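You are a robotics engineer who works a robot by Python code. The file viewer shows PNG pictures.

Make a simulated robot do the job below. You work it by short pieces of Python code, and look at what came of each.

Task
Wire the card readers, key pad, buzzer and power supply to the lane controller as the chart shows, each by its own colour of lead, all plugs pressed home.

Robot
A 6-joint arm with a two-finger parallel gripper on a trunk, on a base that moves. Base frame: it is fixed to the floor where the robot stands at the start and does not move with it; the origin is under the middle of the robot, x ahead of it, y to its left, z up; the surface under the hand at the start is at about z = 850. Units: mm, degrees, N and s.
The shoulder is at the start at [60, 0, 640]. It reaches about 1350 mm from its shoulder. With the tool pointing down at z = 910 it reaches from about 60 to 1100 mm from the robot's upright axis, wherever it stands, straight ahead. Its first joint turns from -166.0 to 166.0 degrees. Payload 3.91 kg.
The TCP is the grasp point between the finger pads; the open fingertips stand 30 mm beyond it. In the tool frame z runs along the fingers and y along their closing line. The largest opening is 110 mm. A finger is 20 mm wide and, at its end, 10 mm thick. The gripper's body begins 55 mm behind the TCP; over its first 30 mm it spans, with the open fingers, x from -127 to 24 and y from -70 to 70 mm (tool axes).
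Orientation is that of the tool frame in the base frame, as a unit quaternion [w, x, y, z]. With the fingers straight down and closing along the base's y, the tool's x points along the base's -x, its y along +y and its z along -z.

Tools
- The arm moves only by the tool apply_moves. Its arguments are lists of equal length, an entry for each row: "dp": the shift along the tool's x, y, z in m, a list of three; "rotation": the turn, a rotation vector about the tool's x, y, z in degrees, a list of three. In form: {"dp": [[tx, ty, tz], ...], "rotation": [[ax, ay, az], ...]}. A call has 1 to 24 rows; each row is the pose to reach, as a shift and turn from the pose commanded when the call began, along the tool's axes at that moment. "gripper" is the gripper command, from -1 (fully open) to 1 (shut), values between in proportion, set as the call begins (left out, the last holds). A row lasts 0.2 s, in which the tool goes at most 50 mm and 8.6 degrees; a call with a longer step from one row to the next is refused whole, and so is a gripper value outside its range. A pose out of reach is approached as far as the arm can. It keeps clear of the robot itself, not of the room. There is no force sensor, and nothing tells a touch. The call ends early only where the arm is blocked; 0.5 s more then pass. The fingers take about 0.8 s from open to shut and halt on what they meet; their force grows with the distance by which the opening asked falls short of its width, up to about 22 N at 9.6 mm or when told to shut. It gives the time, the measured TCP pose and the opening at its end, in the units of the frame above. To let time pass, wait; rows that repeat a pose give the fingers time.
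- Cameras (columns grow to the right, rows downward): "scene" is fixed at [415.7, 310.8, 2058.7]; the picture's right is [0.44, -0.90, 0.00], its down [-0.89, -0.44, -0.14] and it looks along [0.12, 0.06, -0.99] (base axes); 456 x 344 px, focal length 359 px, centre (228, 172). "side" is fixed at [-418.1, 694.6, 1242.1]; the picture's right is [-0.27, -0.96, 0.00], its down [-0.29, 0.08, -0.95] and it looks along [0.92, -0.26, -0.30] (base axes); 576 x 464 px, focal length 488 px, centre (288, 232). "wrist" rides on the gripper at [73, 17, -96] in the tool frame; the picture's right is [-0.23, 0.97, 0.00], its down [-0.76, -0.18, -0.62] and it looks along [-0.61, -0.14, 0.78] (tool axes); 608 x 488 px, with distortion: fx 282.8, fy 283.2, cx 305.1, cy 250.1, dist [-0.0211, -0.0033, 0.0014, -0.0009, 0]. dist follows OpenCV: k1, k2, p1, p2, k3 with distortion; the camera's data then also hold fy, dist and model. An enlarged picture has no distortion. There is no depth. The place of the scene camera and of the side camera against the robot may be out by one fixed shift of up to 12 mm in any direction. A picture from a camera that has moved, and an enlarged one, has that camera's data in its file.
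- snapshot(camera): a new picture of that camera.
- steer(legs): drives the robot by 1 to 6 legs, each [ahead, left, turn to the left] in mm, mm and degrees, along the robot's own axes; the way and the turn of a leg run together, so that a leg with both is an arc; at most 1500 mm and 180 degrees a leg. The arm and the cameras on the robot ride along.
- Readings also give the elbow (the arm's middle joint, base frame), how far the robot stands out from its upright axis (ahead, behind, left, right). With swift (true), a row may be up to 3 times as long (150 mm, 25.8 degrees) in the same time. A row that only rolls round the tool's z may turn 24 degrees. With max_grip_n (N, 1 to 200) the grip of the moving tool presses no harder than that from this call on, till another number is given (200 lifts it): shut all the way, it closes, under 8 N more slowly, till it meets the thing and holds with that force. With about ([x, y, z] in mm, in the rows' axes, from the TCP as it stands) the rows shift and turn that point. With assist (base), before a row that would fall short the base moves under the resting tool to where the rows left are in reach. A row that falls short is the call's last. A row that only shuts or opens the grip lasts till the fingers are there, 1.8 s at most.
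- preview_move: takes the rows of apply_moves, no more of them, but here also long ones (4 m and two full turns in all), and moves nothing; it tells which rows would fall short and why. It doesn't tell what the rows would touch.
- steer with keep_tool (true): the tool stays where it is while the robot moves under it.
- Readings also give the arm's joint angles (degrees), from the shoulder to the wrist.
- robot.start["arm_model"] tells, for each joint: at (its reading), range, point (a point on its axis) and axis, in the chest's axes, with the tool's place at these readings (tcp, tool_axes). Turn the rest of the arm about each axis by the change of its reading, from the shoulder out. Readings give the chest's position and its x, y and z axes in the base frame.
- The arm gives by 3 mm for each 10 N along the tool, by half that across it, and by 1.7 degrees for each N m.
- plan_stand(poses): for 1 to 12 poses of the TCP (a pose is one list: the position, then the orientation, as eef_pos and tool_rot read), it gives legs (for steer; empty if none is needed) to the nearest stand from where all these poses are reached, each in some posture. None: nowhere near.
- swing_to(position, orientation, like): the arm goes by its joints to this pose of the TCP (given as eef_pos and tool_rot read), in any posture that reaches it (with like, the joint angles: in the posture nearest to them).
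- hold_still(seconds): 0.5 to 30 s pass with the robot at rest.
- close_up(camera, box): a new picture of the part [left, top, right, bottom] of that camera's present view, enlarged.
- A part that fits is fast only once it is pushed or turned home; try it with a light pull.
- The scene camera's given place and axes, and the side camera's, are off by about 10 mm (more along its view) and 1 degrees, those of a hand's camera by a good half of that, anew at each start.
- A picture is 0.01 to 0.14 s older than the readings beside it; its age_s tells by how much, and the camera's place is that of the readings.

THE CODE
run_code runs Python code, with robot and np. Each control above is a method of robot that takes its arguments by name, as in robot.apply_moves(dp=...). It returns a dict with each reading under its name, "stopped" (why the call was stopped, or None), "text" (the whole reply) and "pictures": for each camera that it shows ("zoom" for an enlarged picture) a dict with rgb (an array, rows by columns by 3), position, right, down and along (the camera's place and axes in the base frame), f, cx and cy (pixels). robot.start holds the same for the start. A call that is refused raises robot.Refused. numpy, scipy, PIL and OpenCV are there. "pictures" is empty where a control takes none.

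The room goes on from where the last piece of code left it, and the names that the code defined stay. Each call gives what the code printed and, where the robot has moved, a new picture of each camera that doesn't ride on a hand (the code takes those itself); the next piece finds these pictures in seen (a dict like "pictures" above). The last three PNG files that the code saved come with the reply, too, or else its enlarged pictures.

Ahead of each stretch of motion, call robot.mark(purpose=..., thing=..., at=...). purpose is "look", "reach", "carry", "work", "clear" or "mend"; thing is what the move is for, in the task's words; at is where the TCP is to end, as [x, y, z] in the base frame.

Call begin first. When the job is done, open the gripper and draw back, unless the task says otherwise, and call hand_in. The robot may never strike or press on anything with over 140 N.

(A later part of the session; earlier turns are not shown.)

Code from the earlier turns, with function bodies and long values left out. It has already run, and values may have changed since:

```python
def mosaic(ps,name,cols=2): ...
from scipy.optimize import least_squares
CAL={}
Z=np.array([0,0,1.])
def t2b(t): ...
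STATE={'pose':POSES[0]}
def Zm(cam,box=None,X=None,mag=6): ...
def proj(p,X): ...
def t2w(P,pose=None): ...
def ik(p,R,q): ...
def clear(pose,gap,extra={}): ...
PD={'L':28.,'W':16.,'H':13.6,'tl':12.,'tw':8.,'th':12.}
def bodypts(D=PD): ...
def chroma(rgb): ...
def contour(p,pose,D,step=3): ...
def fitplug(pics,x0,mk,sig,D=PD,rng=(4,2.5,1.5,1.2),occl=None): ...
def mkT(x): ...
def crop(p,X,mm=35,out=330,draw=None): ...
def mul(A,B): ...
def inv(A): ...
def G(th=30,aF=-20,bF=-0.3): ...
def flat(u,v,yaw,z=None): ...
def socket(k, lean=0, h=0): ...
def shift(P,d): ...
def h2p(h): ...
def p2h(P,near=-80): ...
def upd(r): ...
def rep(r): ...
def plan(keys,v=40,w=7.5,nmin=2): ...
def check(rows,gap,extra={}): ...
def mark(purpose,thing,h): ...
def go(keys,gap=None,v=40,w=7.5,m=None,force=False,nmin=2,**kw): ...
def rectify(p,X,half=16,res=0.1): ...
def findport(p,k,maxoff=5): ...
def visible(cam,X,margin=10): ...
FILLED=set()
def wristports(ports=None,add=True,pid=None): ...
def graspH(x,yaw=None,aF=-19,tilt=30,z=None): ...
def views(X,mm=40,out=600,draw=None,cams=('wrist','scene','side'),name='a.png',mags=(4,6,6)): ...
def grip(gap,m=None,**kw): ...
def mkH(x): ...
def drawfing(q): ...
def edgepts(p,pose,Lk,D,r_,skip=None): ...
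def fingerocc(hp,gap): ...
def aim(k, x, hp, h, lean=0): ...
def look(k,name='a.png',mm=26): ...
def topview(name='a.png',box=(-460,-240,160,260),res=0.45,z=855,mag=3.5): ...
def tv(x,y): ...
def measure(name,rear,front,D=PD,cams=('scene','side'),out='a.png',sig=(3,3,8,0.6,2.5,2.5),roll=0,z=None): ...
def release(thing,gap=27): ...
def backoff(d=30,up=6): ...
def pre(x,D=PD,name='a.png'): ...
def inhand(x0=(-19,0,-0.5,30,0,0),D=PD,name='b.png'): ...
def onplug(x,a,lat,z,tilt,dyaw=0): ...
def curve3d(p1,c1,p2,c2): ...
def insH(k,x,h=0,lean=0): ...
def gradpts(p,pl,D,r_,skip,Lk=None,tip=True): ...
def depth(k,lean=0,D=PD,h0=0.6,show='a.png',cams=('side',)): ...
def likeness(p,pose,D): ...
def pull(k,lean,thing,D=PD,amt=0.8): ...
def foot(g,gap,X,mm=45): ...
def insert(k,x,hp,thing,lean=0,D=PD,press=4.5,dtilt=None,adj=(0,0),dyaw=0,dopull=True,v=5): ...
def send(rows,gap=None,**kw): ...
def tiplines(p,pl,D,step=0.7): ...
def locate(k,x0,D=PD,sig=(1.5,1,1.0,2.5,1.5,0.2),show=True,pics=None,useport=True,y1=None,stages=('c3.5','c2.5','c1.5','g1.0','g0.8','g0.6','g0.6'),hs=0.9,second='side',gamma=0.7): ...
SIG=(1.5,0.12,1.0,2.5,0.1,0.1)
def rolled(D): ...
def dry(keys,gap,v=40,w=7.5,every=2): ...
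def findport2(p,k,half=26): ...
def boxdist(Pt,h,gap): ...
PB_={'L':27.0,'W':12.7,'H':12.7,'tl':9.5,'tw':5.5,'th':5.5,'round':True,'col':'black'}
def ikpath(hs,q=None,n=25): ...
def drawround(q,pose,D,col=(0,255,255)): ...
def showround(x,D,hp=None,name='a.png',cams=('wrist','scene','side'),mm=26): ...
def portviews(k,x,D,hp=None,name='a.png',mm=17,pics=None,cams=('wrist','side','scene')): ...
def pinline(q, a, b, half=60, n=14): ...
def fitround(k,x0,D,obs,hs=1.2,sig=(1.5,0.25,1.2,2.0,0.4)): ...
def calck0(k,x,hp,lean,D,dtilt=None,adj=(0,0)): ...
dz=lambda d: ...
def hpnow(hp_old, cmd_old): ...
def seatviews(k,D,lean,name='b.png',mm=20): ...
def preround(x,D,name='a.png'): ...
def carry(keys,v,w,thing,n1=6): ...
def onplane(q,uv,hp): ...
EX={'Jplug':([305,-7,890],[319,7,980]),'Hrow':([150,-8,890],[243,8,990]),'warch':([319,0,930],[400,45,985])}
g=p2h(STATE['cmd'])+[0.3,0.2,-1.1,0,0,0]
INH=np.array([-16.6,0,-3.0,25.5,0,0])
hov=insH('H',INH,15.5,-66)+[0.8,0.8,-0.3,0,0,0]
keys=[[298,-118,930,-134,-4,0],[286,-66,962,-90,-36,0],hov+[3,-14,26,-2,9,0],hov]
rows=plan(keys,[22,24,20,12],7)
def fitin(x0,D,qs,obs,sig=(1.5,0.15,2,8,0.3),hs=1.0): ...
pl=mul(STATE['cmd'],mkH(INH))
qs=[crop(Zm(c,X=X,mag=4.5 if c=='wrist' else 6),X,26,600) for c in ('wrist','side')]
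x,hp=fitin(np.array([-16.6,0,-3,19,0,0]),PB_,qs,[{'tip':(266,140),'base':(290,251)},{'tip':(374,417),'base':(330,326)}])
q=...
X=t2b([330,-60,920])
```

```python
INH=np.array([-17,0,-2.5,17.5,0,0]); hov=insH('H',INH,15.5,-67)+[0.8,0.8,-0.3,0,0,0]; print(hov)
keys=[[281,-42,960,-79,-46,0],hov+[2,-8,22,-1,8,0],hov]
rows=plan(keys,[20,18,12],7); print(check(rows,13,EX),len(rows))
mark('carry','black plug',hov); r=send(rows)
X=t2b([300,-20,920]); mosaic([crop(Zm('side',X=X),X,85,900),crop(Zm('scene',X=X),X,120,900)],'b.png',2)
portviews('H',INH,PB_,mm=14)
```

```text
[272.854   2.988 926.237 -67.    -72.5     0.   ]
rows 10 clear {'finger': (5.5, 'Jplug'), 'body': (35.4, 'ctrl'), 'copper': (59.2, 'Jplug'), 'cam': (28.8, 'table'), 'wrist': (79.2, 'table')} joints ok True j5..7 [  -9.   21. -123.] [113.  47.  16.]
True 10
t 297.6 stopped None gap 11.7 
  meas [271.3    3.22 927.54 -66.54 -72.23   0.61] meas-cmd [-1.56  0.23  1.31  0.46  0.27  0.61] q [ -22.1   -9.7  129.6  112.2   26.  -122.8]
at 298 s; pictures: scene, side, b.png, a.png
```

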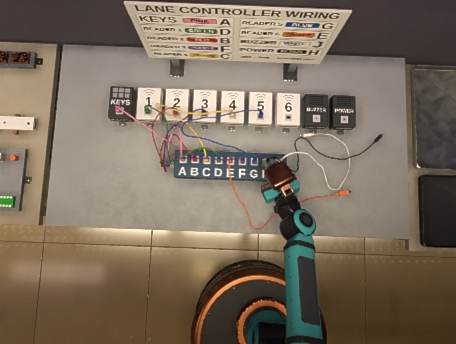

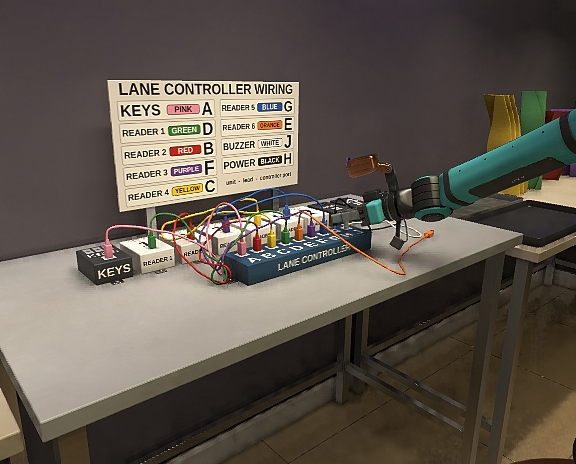

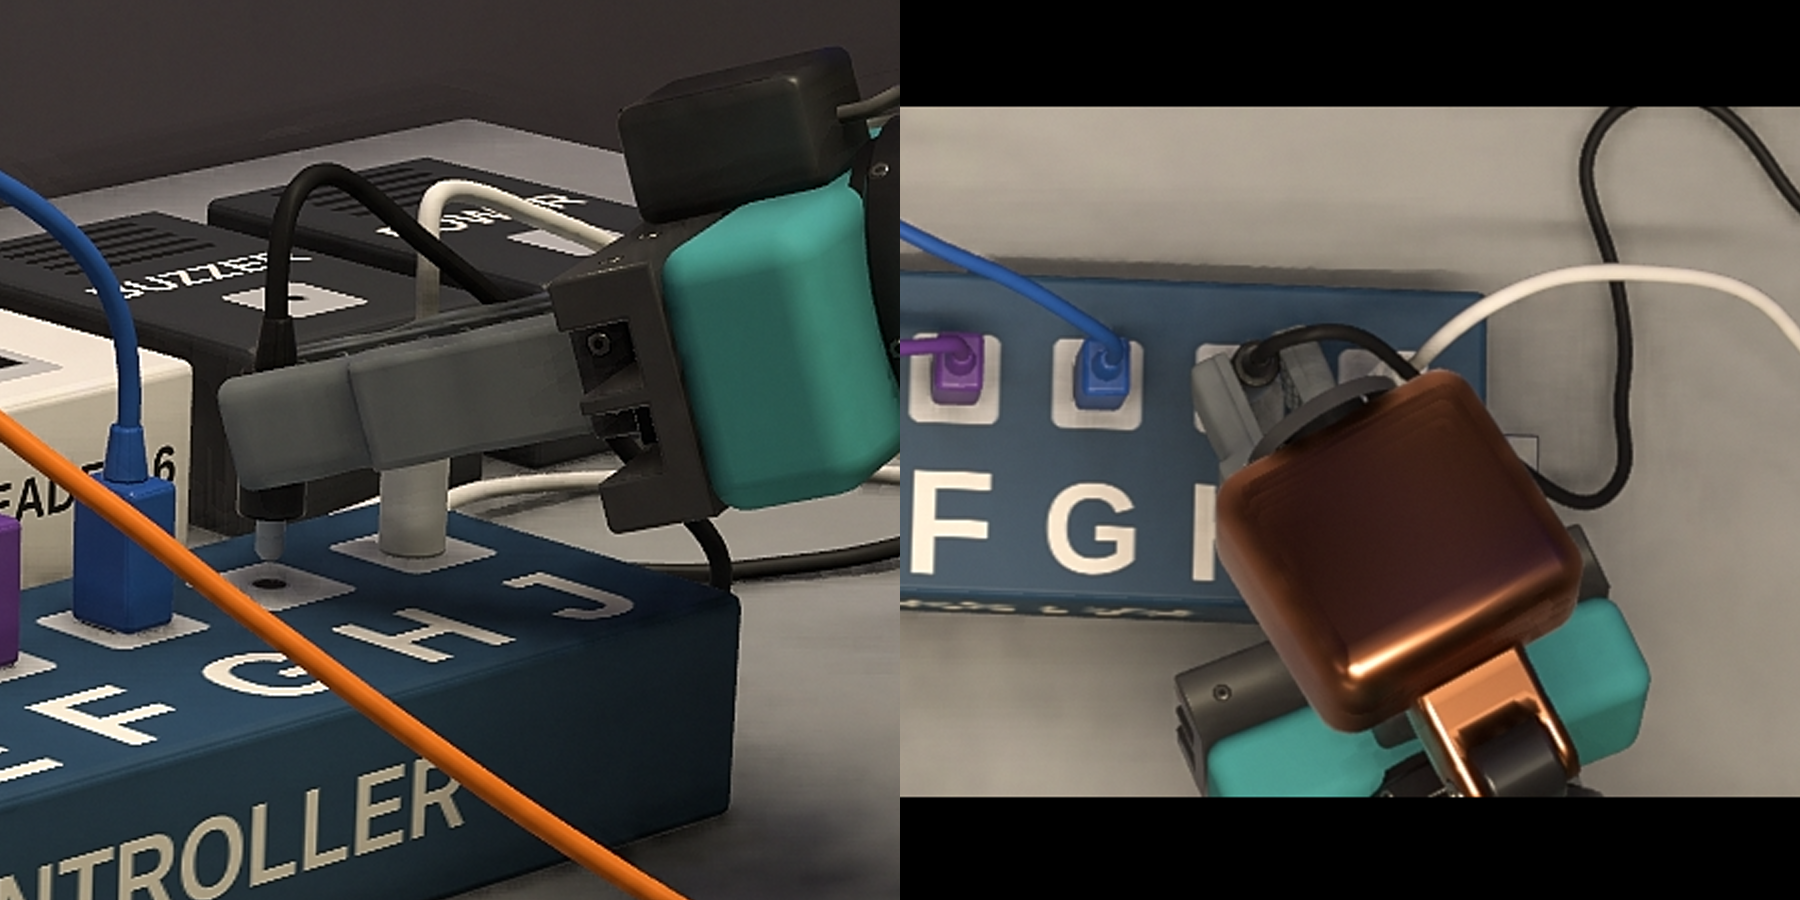

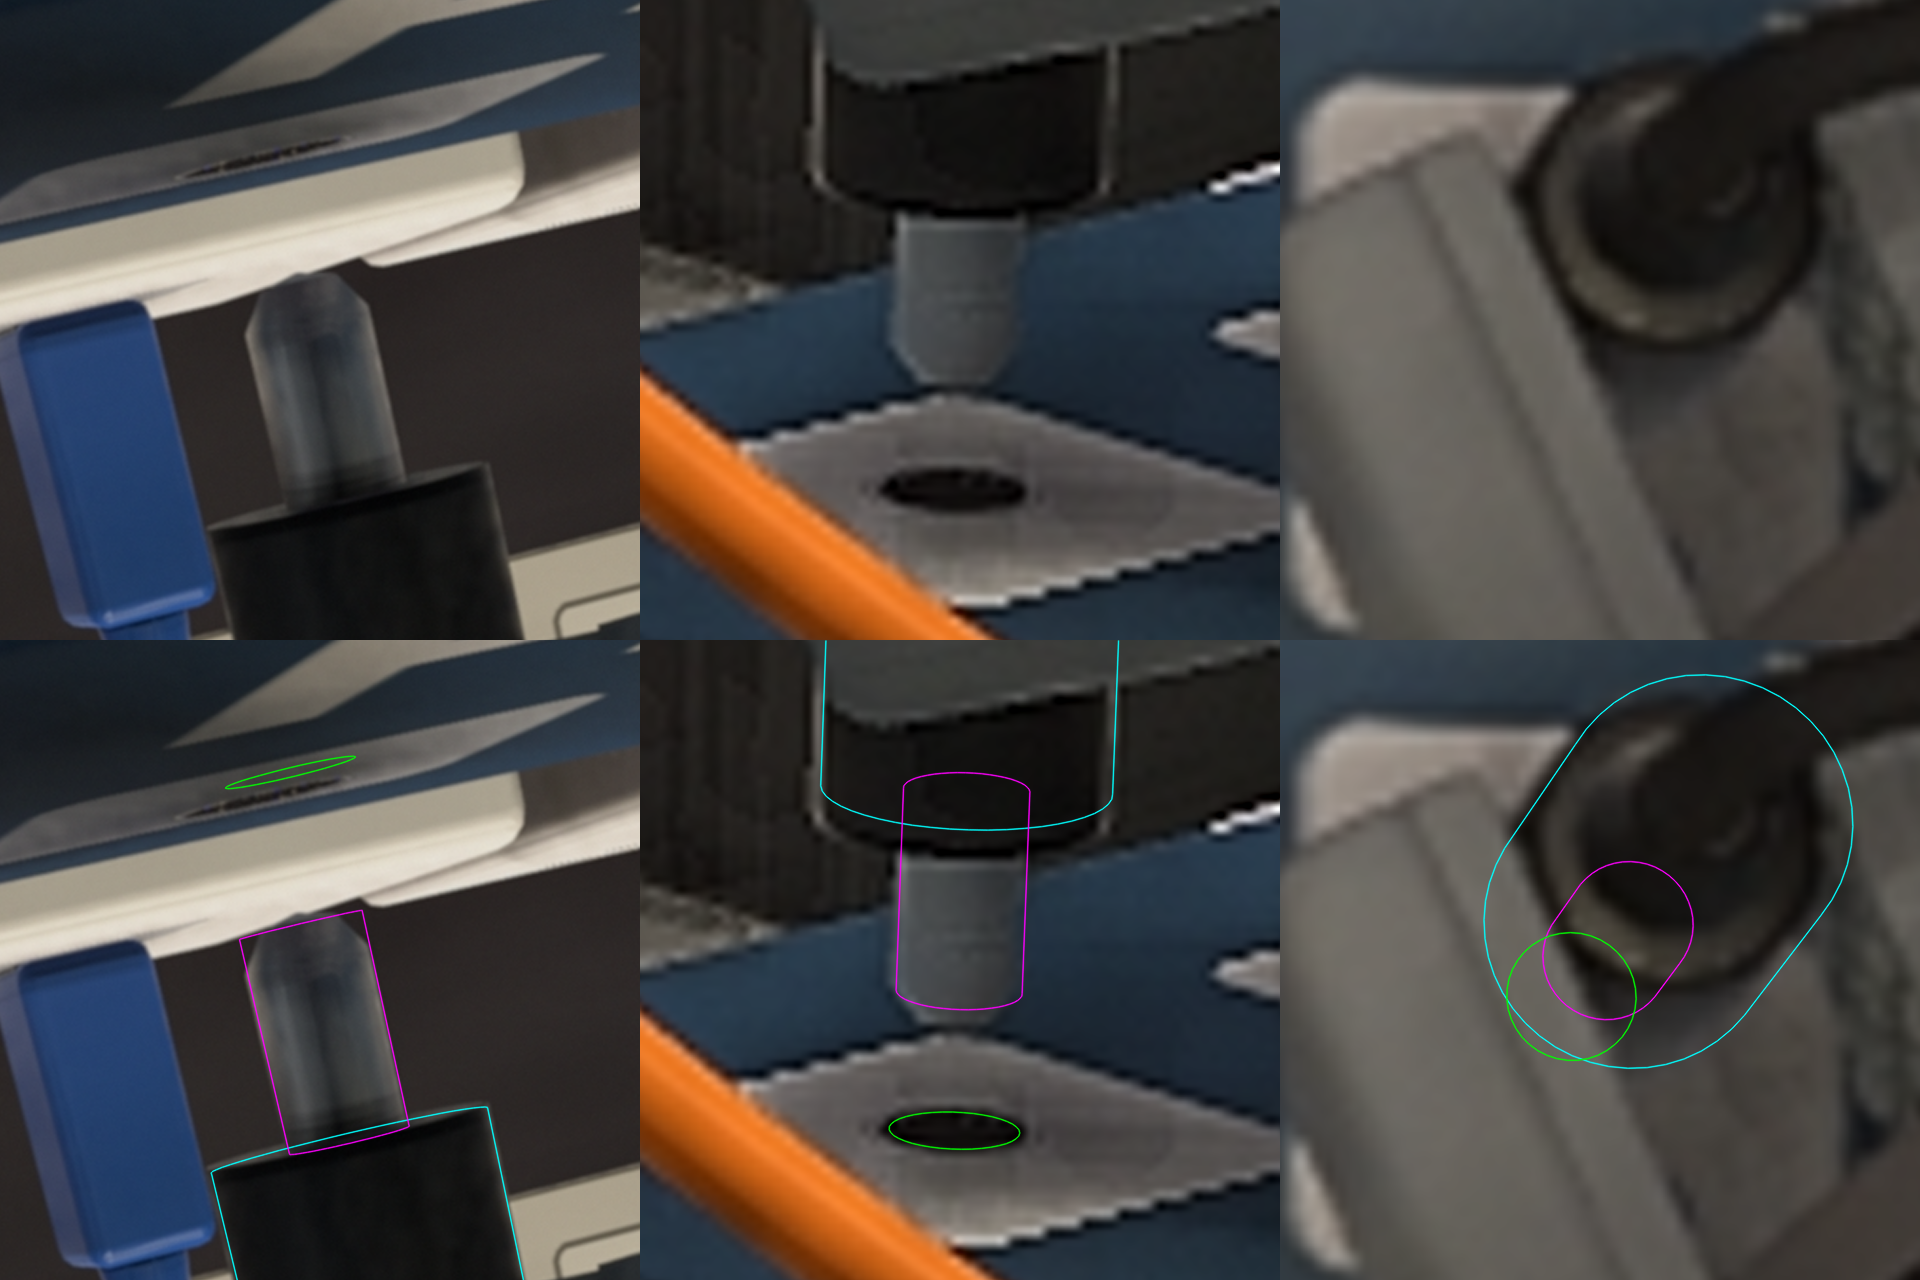

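```python
qs=STATE['rq']
lw=pinline(qs[0],(312,345),(341,470),61); ls=pinline(qs[1],(321,235),(317,335),65); print(np.round(lw,1)[::4],np.round(ls,1)[::4])
INH2,hp=fitround('H',INH,PB_,[{'sock':(264,158),'tip':(302,280),'base':(348,497),'line':lw},{'sock':(313,489),'tip':(315,378),'base':(325,178),'line':ls}],sig=(1,0.15,1,1.5,0.3))
calck0('H',INH2,hp,-67,PB_,adj=STATE['adj']); print(clear(h2p(dz(-5)),12))
```

```text
[[312.1 345.  127. ]
 [320.8 383.5 126.6]
 [329.6 422.  125.6]
 [338.2 460.5 125. ]] [[320.5 235.  129.1]
 [315.1 265.6 121. ]
 [311.9 296.3 116. ]
 [316.9 327.3 135.7]]
inhand [-17.12   0.04  -2.89  18.06   0.01   0.  ] true-cmd [-1.14 -0.59 -0.74 -0.09 -0.01 -0.11] socket shift [0.02 0.07] res [ 0.   0.  -1.3 -0.  -0.3  0.1  0.1  0.1  0.1  0.1  0.1  0.1  0.1  0.1  0.1  0.1  0.1  0.1  0.1  0.1  0.1  0.3  0.9  0.1  0.9 -0.2  0.5  0.6  0.6  0.5 -0.8
 -0.7 -0.5 -0.6 -1.4  0.3 -0.6 -2.6  0.8  0.4]
tip-socket [-0.28  0.04  5.11] axis lean uv deg [-0.24  0.52]
k0 [273.04   3.19 911.9  -67.   -71.93   0.  ] dtilt 0.57
{'finger': (3.4, 'ctrl'), 'body': (17.5, 'ctrl'), 'copper': (121.1, 'ctrl'), 'cam': (11.1, 'table'), 'wrist': (62.3, 'table')}
at 298 s; pictures: a.png
```

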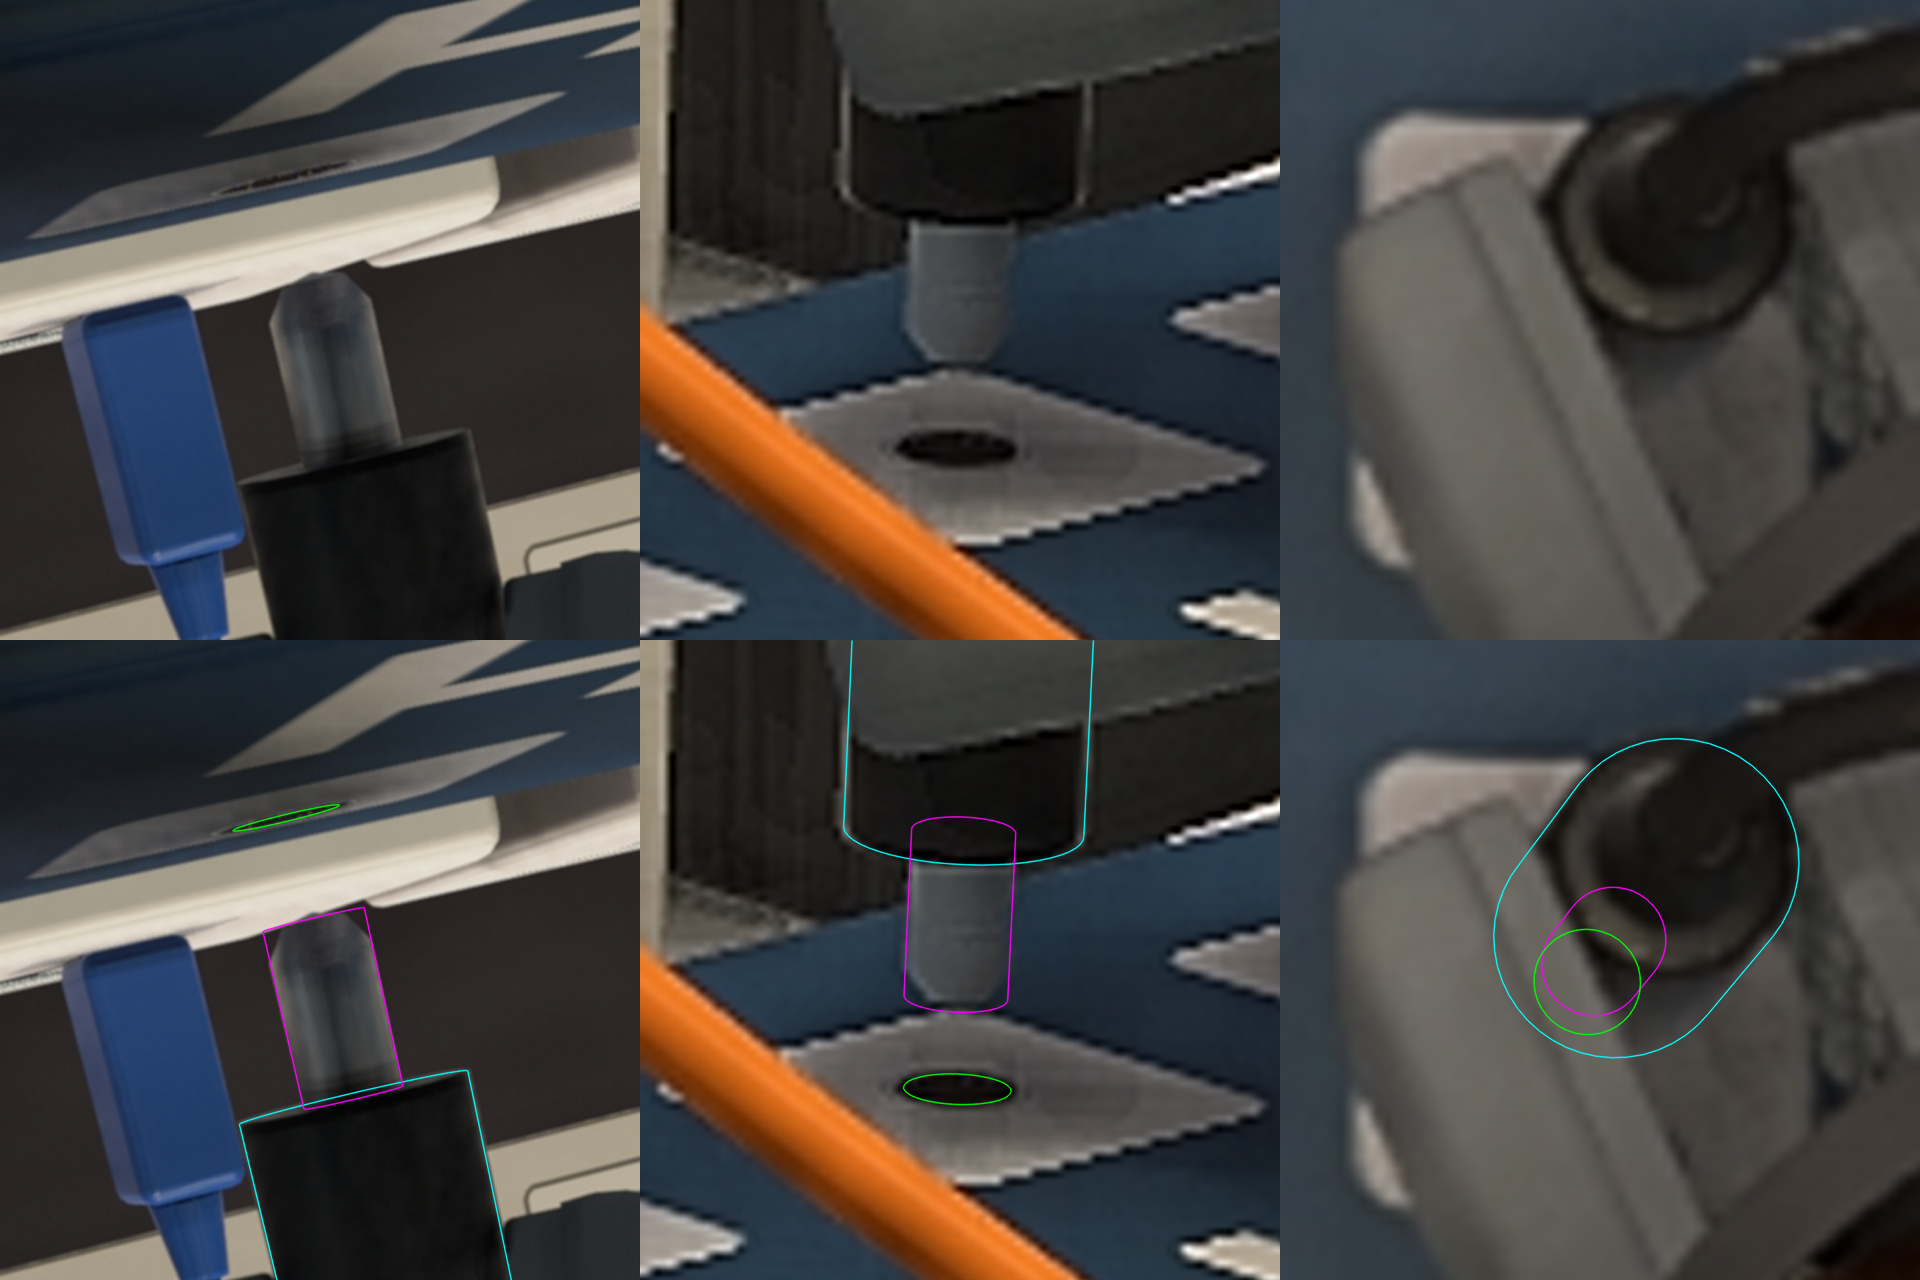

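```python
r=go([dz(PB_['tl']+1.5),dz(2),dz(-5.5)],v=[3,4,3],m=('work','black plug into port H'),force=True)
seatviews('H',PB_,-67)
```

```text
rows 7 clear {'finger': (2.9, 'ctrl'), 'body': (17.0, 'ctrl'), 'copper': (120.6, 'ctrl'), 'cam': (10.6, 'table'), 'wrist': (61.8, 'table')} joints ok True j5..7 [ 112.   27. -127.] [ 115.   28. -123.]
t 299.2 stopped None gap 11.7 
  meas [270.83   3.28 912.19 -67.22 -72.33  -0.14] meas-cmd [-2.2   0.09  5.8  -0.22 -0.4  -0.14] q [ -21.9   -8.9  130.6  115.6   27.  -126.5]
at 299 s; pictures: scene, side, b.png
```

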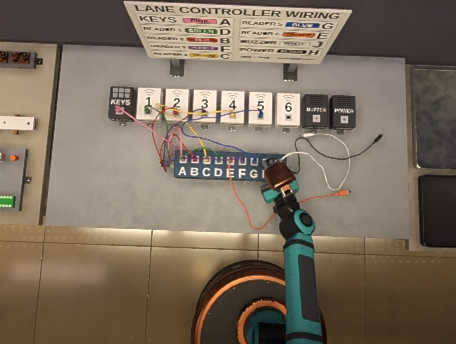

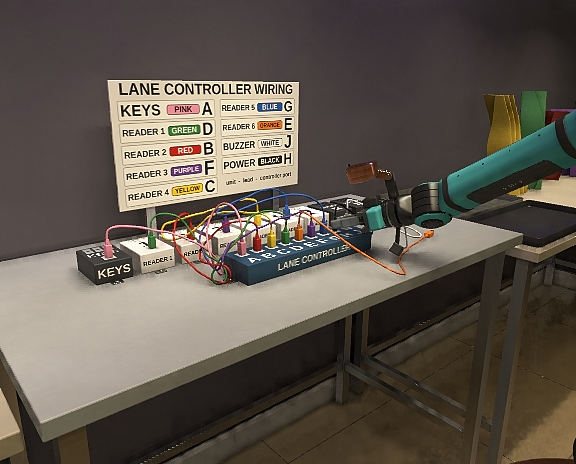

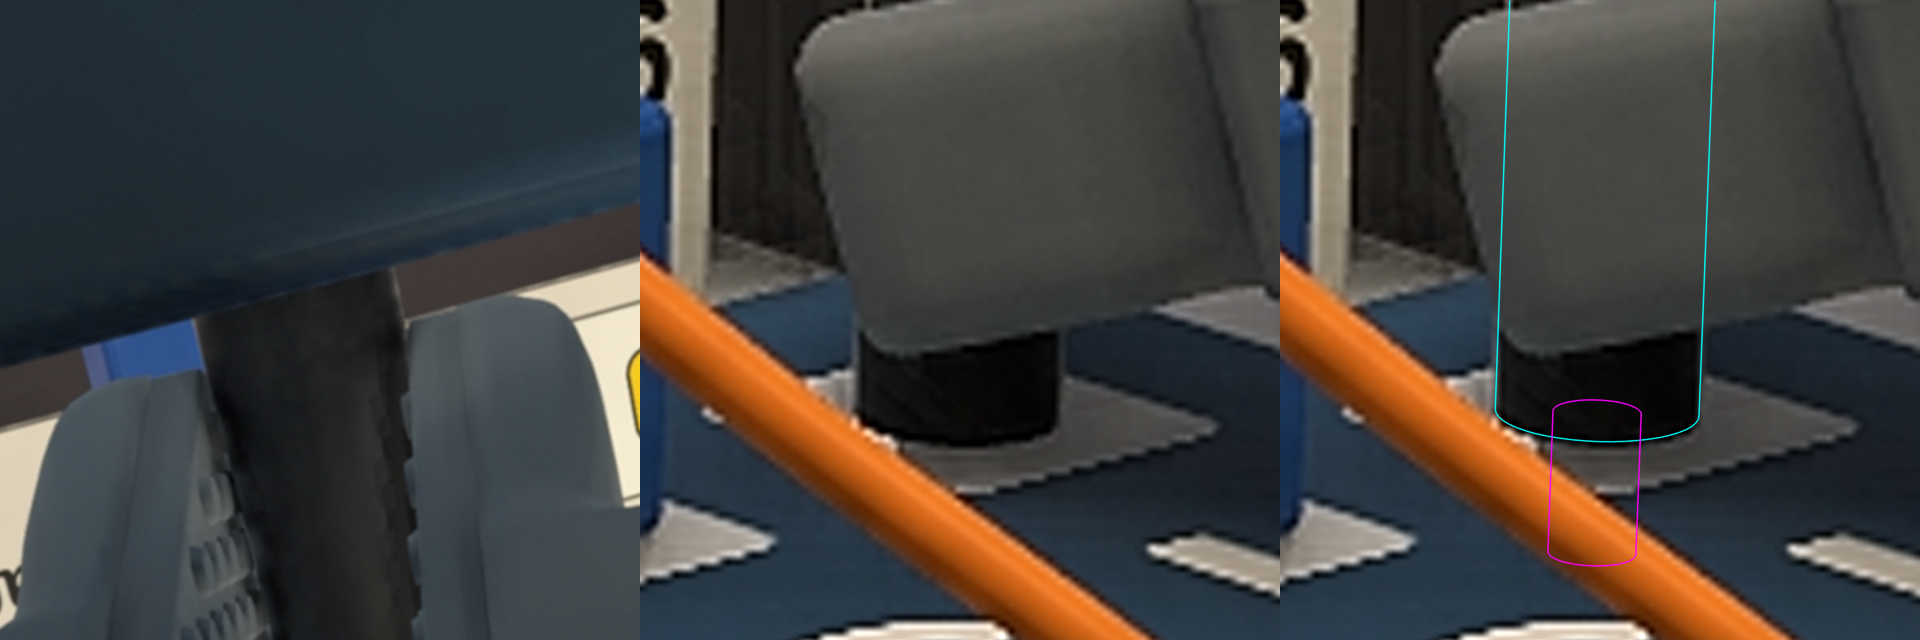

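```python
r=go([dz(1.2)],v=3,m=('work','light pull on black plug'),force=True)
seatviews('H',PB_,-67,'a.png')
topview('b.png',(200,-240,760,200),0.35)
STATE['col']='orange'
xo=measure('O2',(524,-92),(552,-86),D=PD,out='c.png',cams=('scene',),sig=(3,3,8,0.3,2,3))
```

```text
rows 4 clear {'finger': (4.1, 'ctrl'), 'body': (18.2, 'ctrl'), 'copper': (121.8, 'ctrl'), 'cam': (11.9, 'table'), 'wrist': (63.1, 'table')} joints ok True j5..7 [ 114.   27. -126.] [ 115.   28. -125.]
t 300.1 stopped None gap 11.7 
  meas [270.7    3.51 912.28 -67.26 -71.71  -0.14] meas-cmd [-2.33  0.31 -0.82 -0.26  0.22 -0.14] q [ -22.    -9.1  130.4  113.8   26.4 -124.7]
O2 [550.85 -86.04  11.83 855.5   -0.11  -6.48] [57] 0.13
at 300 s; pictures: scene, side, a.png, b.png, c.png
```

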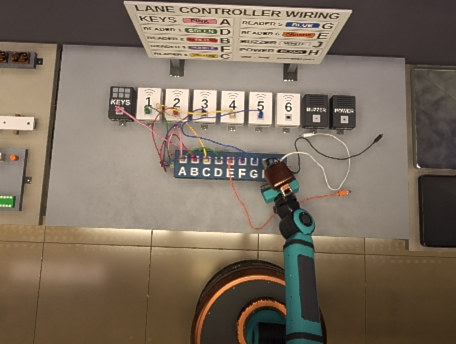

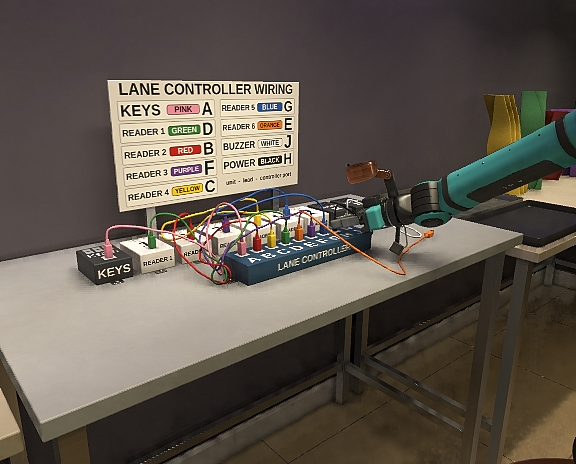

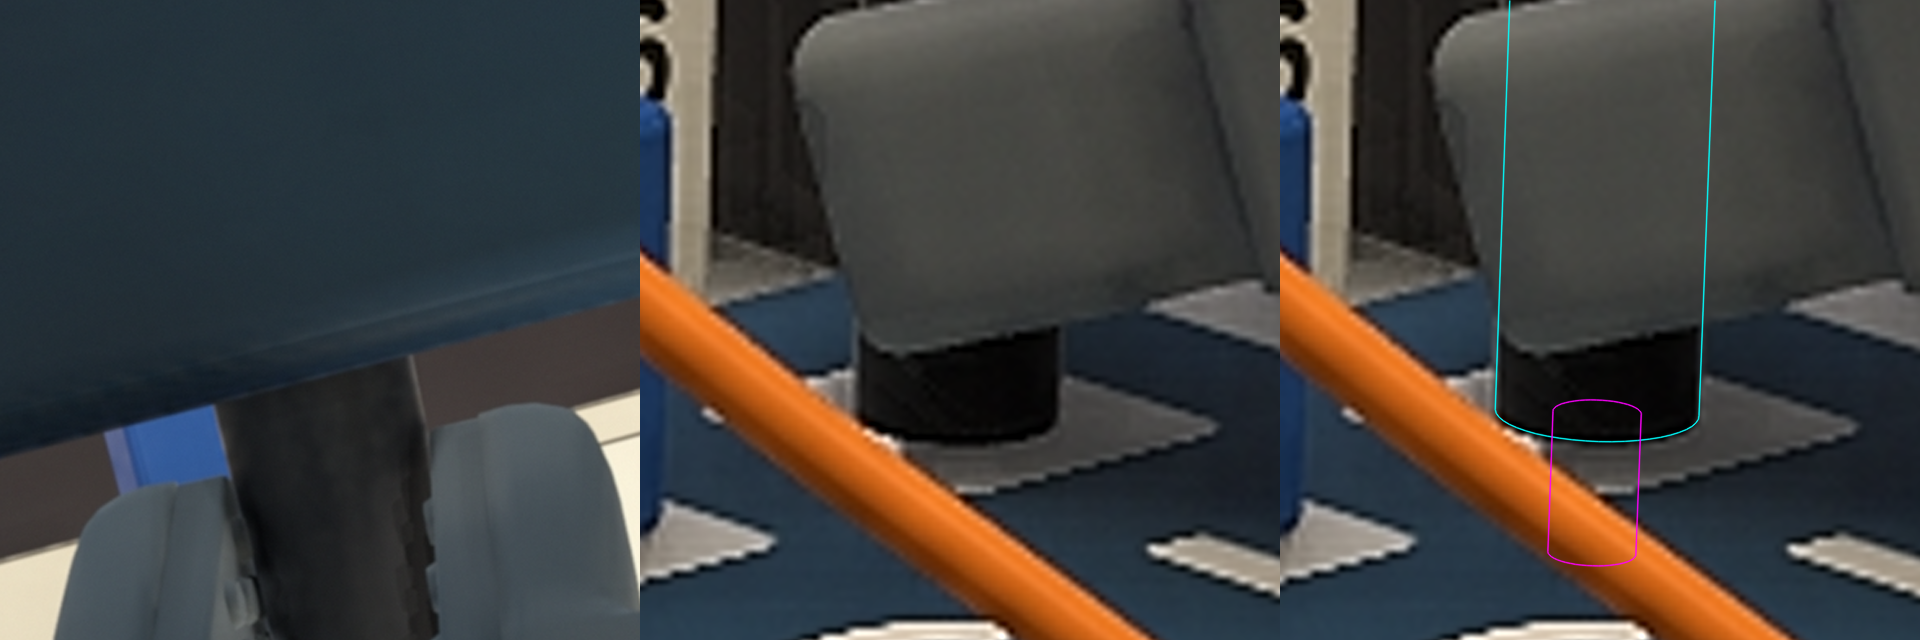

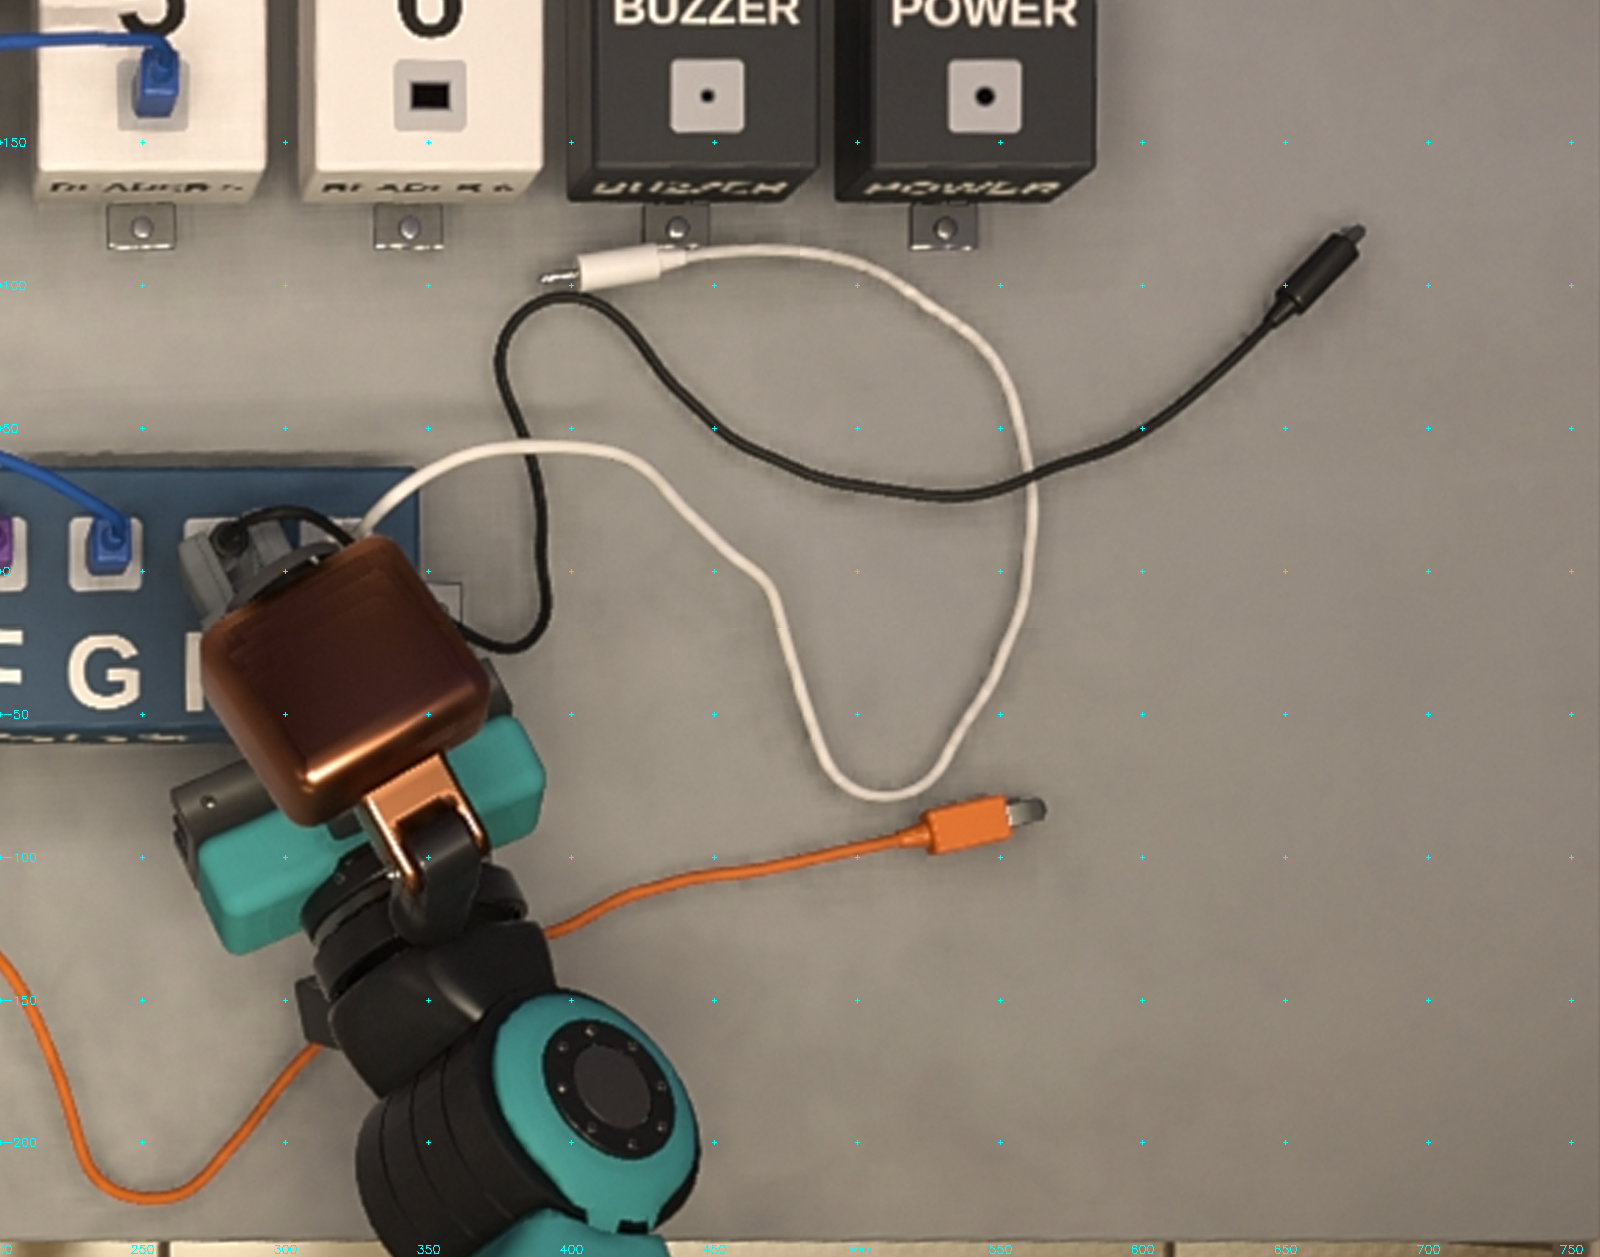

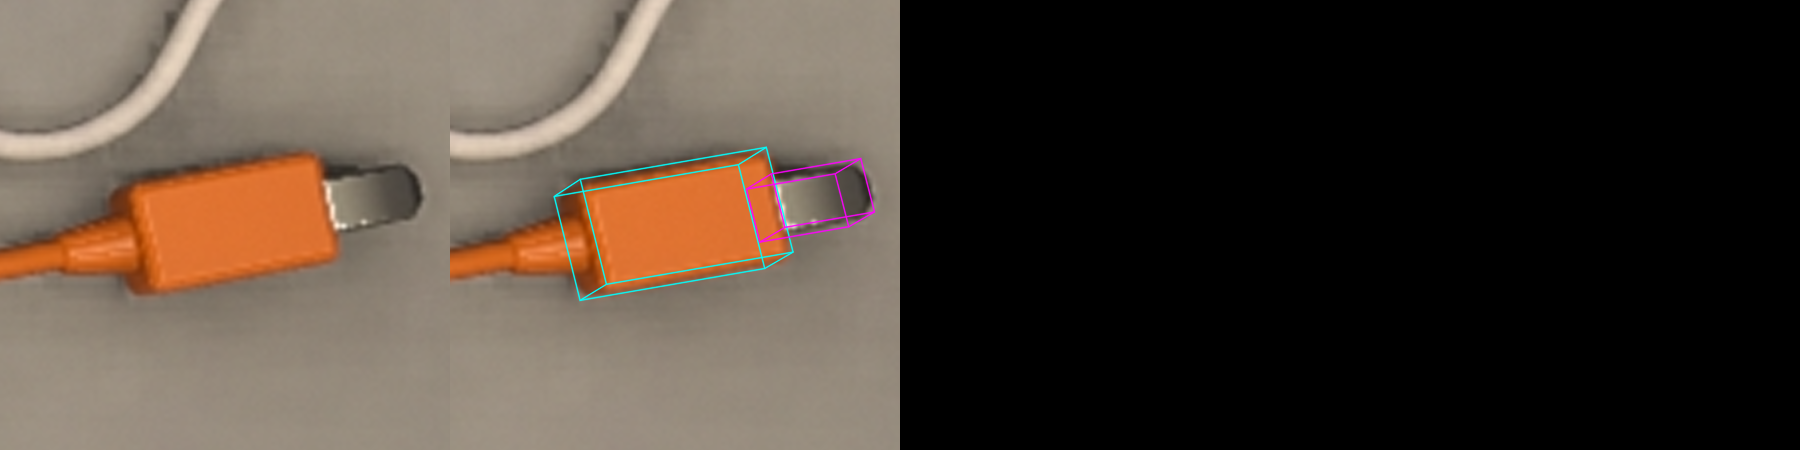

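```python
FILLED.add('H')
xo2=xo+[1.0,1.2,0,0,0,0]
g1=graspH(xo2,aF=-5,tilt=30.5,z=855.0)
keys=[backoff(45,4),[360,-95,950,-45,-42,0],[490,-100,925,0,12,0],g1+[0,0,24,0,0,0]]
rows=plan(keys,[22,40,40,28],8.2); print(check(rows,22,EX))
release('black plug',21)
r=go(keys,gap=24.5,v=[22,40,40,28],w=8.2,m=('reach','orange plug'))
y=pre(xo,PD,'a.png')
X=CAL['P']['H']+15*Z; mosaic([crop(Zm('side',X=X),X,75,800)],'b.png',1)
```

```text
rows 20 clear {'finger': (5.6, 'Jplug'), 'body': (31.4, 'ctrl'), 'copper': (31.4, 'table'), 'cam': (22.2, 'table'), 'wrist': (73.4, 'table')} joints ok True j5..7 [ -32.   27. -123.] [112.  79. -80.]
True
t 300.8 stopped None gap 20.5 
  meas [271.19   2.3  913.39 -67.27 -71.52  -0.07] meas-cmd [-1.84 -0.89  0.29 -0.27  0.41 -0.07] q [ -22.1   -9.2  130.3  113.1   26.1 -124. ]
rows 20 clear {'finger': (14.5, 'ctrl'), 'body': (31.4, 'ctrl'), 'copper': (31.4, 'table'), 'cam': (22.2, 'table'), 'wrist': (73.4, 'table')} joints ok True j5..7 [ -32.   27. -123.] [112.  79. -80.]
t 305.2 stopped None gap 24.5 
  meas [543.98 -88.05 880.62  11.97  30.76  -0.23] meas-cmd [-2.97 -2.18  1.62  0.14  0.26 -0.23] q [-15.2  -3.2 113.8 -32.7  61.7 -97.4]
plug [553.92 -84.59  12.71 856.95   0.4   -0.47] [63] aF -7.07 lateral 0.28 dyaw -0.9
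at 305 s; pictures: scene, side, a.png, b.png
```

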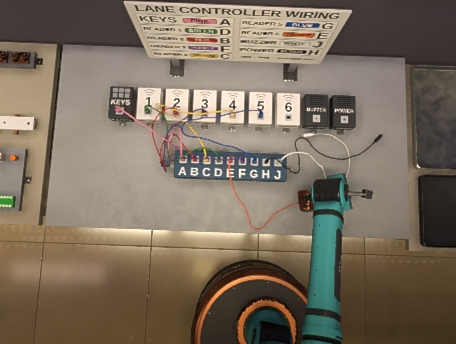

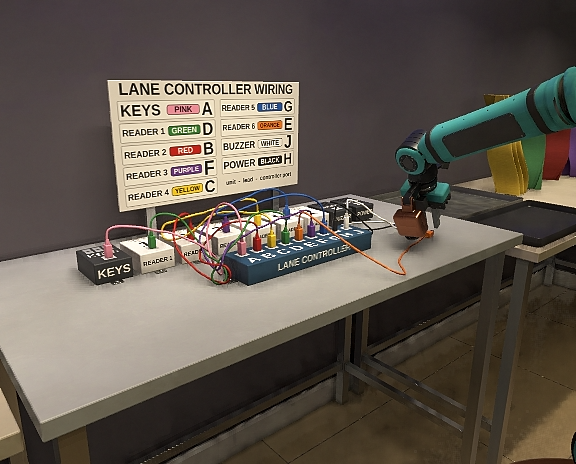

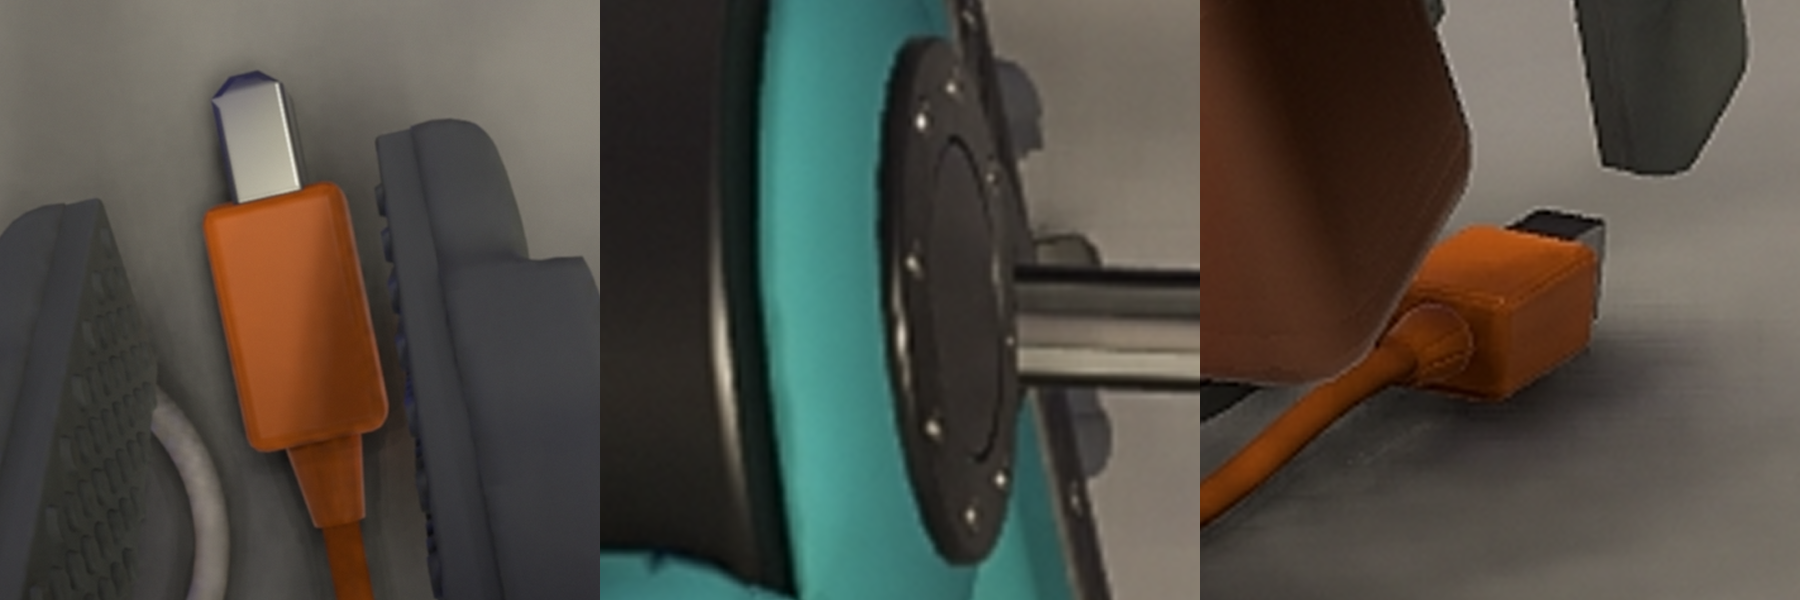

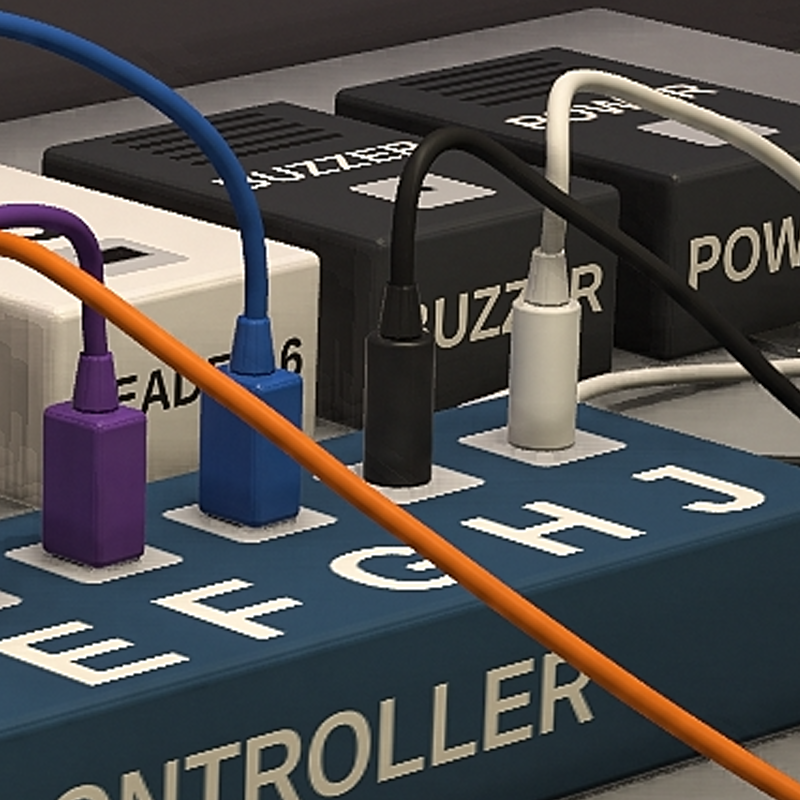

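```python
y2=np.array([553.9,-84.7,12.4])
g1=graspH(y2,aF=-7.5,tilt=30.5,z=855.2); g=graspH(y2,aF=-18.5,tilt=30.5,z=854.0)
r=go([g1,g],v=[12,7],m=('reach','orange plug'),force=True)
assert abs(p2h(STATE['meas'])[2]-g[2])<4.5
r=grip(0)
INH=inhand((-19,0,-0.5,30.5,0,0),PD,'b.png')
INH=np.array([INH[0],0,0.0,30,0,0]); hov=insH('6',INH,21,0)+[0.8,0.6,0,0,0,0]; print(hov)
keys=[g+[-4,0,35,0,-4,0],[490,-60,985,9,-6,0],[410,50,1040,4,-38,0],[352,135,1000,1,-57,0],hov+[1,-3,26,0,0,0],hov]
dry(keys,15,[25,36,36,32,24,14],7)
```

```text
rows 5 clear {'finger': (-0.1, 'table'), 'body': (66.1, 'table'), 'copper': (6.4, 'table'), 'cam': (156.5, 'table'), 'wrist': (118.9, 'ctrl')} joints ok True j5..7 [-33.  59. -98.] [-33.  61. -96.]
t 306.5 stopped None gap 24.5 
  meas [535.8  -89.96 858.21  12.14  30.71   0.09] meas-cmd [-0.03 -1.28  4.21 -0.26  0.21  0.09] q [-16.1  -3.1 116.2 -33.7  59.6 -95.1]
t 307.0 stopped None gap 15.2 
  meas [534.7  -90.51 858.09  12.2   31.03  -0.3 ] meas-cmd [-1.14 -1.84  4.09 -0.2   0.53 -0.3 ] q [-16.2  -3.  116.1 -33.8  60.  -95. ]
inhand [-16.47  -0.16  -0.52  30.44   0.72  -0.09] [49] 0.31
[344.727 155.44  931.367   0.    -60.      0.   ]
0 [535. -89. 867.  12.  29.   0.] [-15.  -3. 115. -31.  61. -98.] ('finger', (12.9, 'table'))
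2 [524. -86. 918.  12.  20.  -0.] [ -13.   -3.  108.  -19.   69. -108.] ('finger', (66.1, 'table'))
4 [508. -75. 956.  11.   6.   0.] [ -10.   -1.  100.   -6.   78. -114.] ('finger', (106.3, 'table'))
6 [489. -59. 987.   9.  -7.   0.] [  -7.    2.   93.    6.   87. -116.] ('finger', (136.7, 'table'))
8 [ 459.  -22. 1016.    7.  -20.    0.] [  -7.    7.   86.   18.   95. -115.] ('finger', (163.8, 'table'))
10 [ 423.   30. 1038.    5.  -33.   -0.] [  -7.   12.   80.   31.  100. -110.] ('finger', (158.4, 'uBZ'))
12 [ 387.   82. 1033.    3.  -46.    0.] [  -8.   17.   77.   43.  101. -107.] ('finger', (134.8, 'uBZ'))
14 [ 356.  128. 1007.    1.  -56.    0.] [  -9.   21.   77.   53.   99. -107.] ('finger', (105.2, 'u6'))
16 [347. 150. 968.   0. -60.   0.] [  -9.   24.   79.   57.   96. -109.] ('cam', (63.4, 'uPW'))
18 [345. 155. 937.   0. -60.   0.] [ -10.   25.   81.   57.   95. -111.] ('cam', (32.2, 'uPW'))
19 [345. 155. 931.   0. -60.   0.] [ -10.   25.   81.   57.   94. -112.] ('cam', (26.2, 'uPW'))
at 307 s; pictures: scene, side, b.png
```

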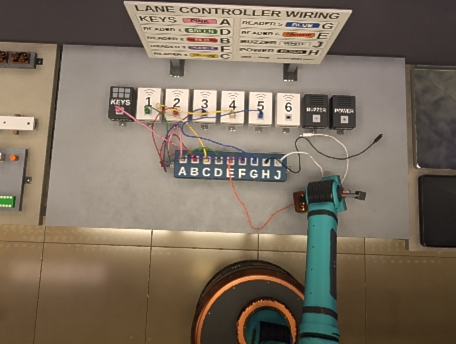

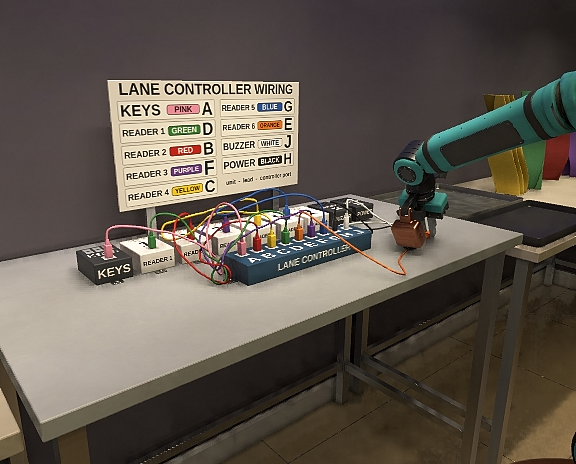

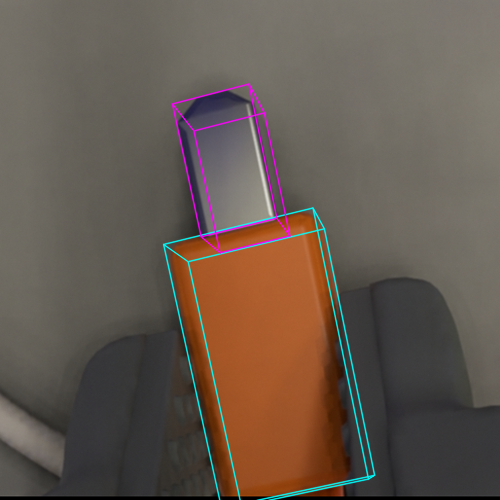

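```python
INH=np.array([-16.7,0,1.5,30,0,0]); hov=insH('6',INH,21,0)+[0.8,0.6,0,0,0,0]
keys=[g+[-4,0,35,0,-4,0],[490,-60,985,9,-6,0],[410,50,1040,4,-38,0],[352,135,1000,1,-57,0],hov+[1,-3,26,0,0,0],hov]
ok=carry(keys,[25,34,34,30,24,14],7,'orange plug',n1=4)
topview('b.png',(100,-240,800,260),0.5)
if ok: INH2,hp=locate('6',INH,D=PD,sig=SIG)
```

```text
rows 20 clear {'finger': (13.1, 'table'), 'body': (59.3, 'uBZ'), 'copper': (22.2, 'table'), 'cam': (26.5, 'uPW'), 'wrist': (85.6, 'uPW')} joints ok True j5..7 [ -31.   61. -116.] [ 57. 101. -98.]
t 308.6 stopped None gap 15.1 
  meas [515.63 -81.61 941.27  11.55  12.99   0.03] meas-cmd [-0.82 -0.94  1.94  0.26  0.1   0.03] q [ -11.9   -2.4  103.7  -12.4   73.6 -111.1]
t 312.7 stopped None gap 15.1 
  meas [343.46 154.9  930.79  -0.48 -59.75  -0.46] meas-cmd [-2.77 -0.54 -0.82 -0.48  0.25 -0.46] q [ -10.    24.3   81.8   56.9   93.8 -111.1]
port in wrist [-4.45  1.61 13.44  9.34]
n [50, 69] inhand [-17.02   0.04   2.25  28.51   0.06  -0.  ] true-cmd [-2.01 -0.87 -1.98 -0.04 -0.03 -0.05] dil [ 0.23  0.12  0.03  0.03 -0.04  0.33 -0.36  0.  ]
tip-socket [-1.19 -0.22  5.65] axis lean uv deg [1.47 0.03] b dir 0.01
at 313 s; pictures: scene, side, b.png, a.png
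```

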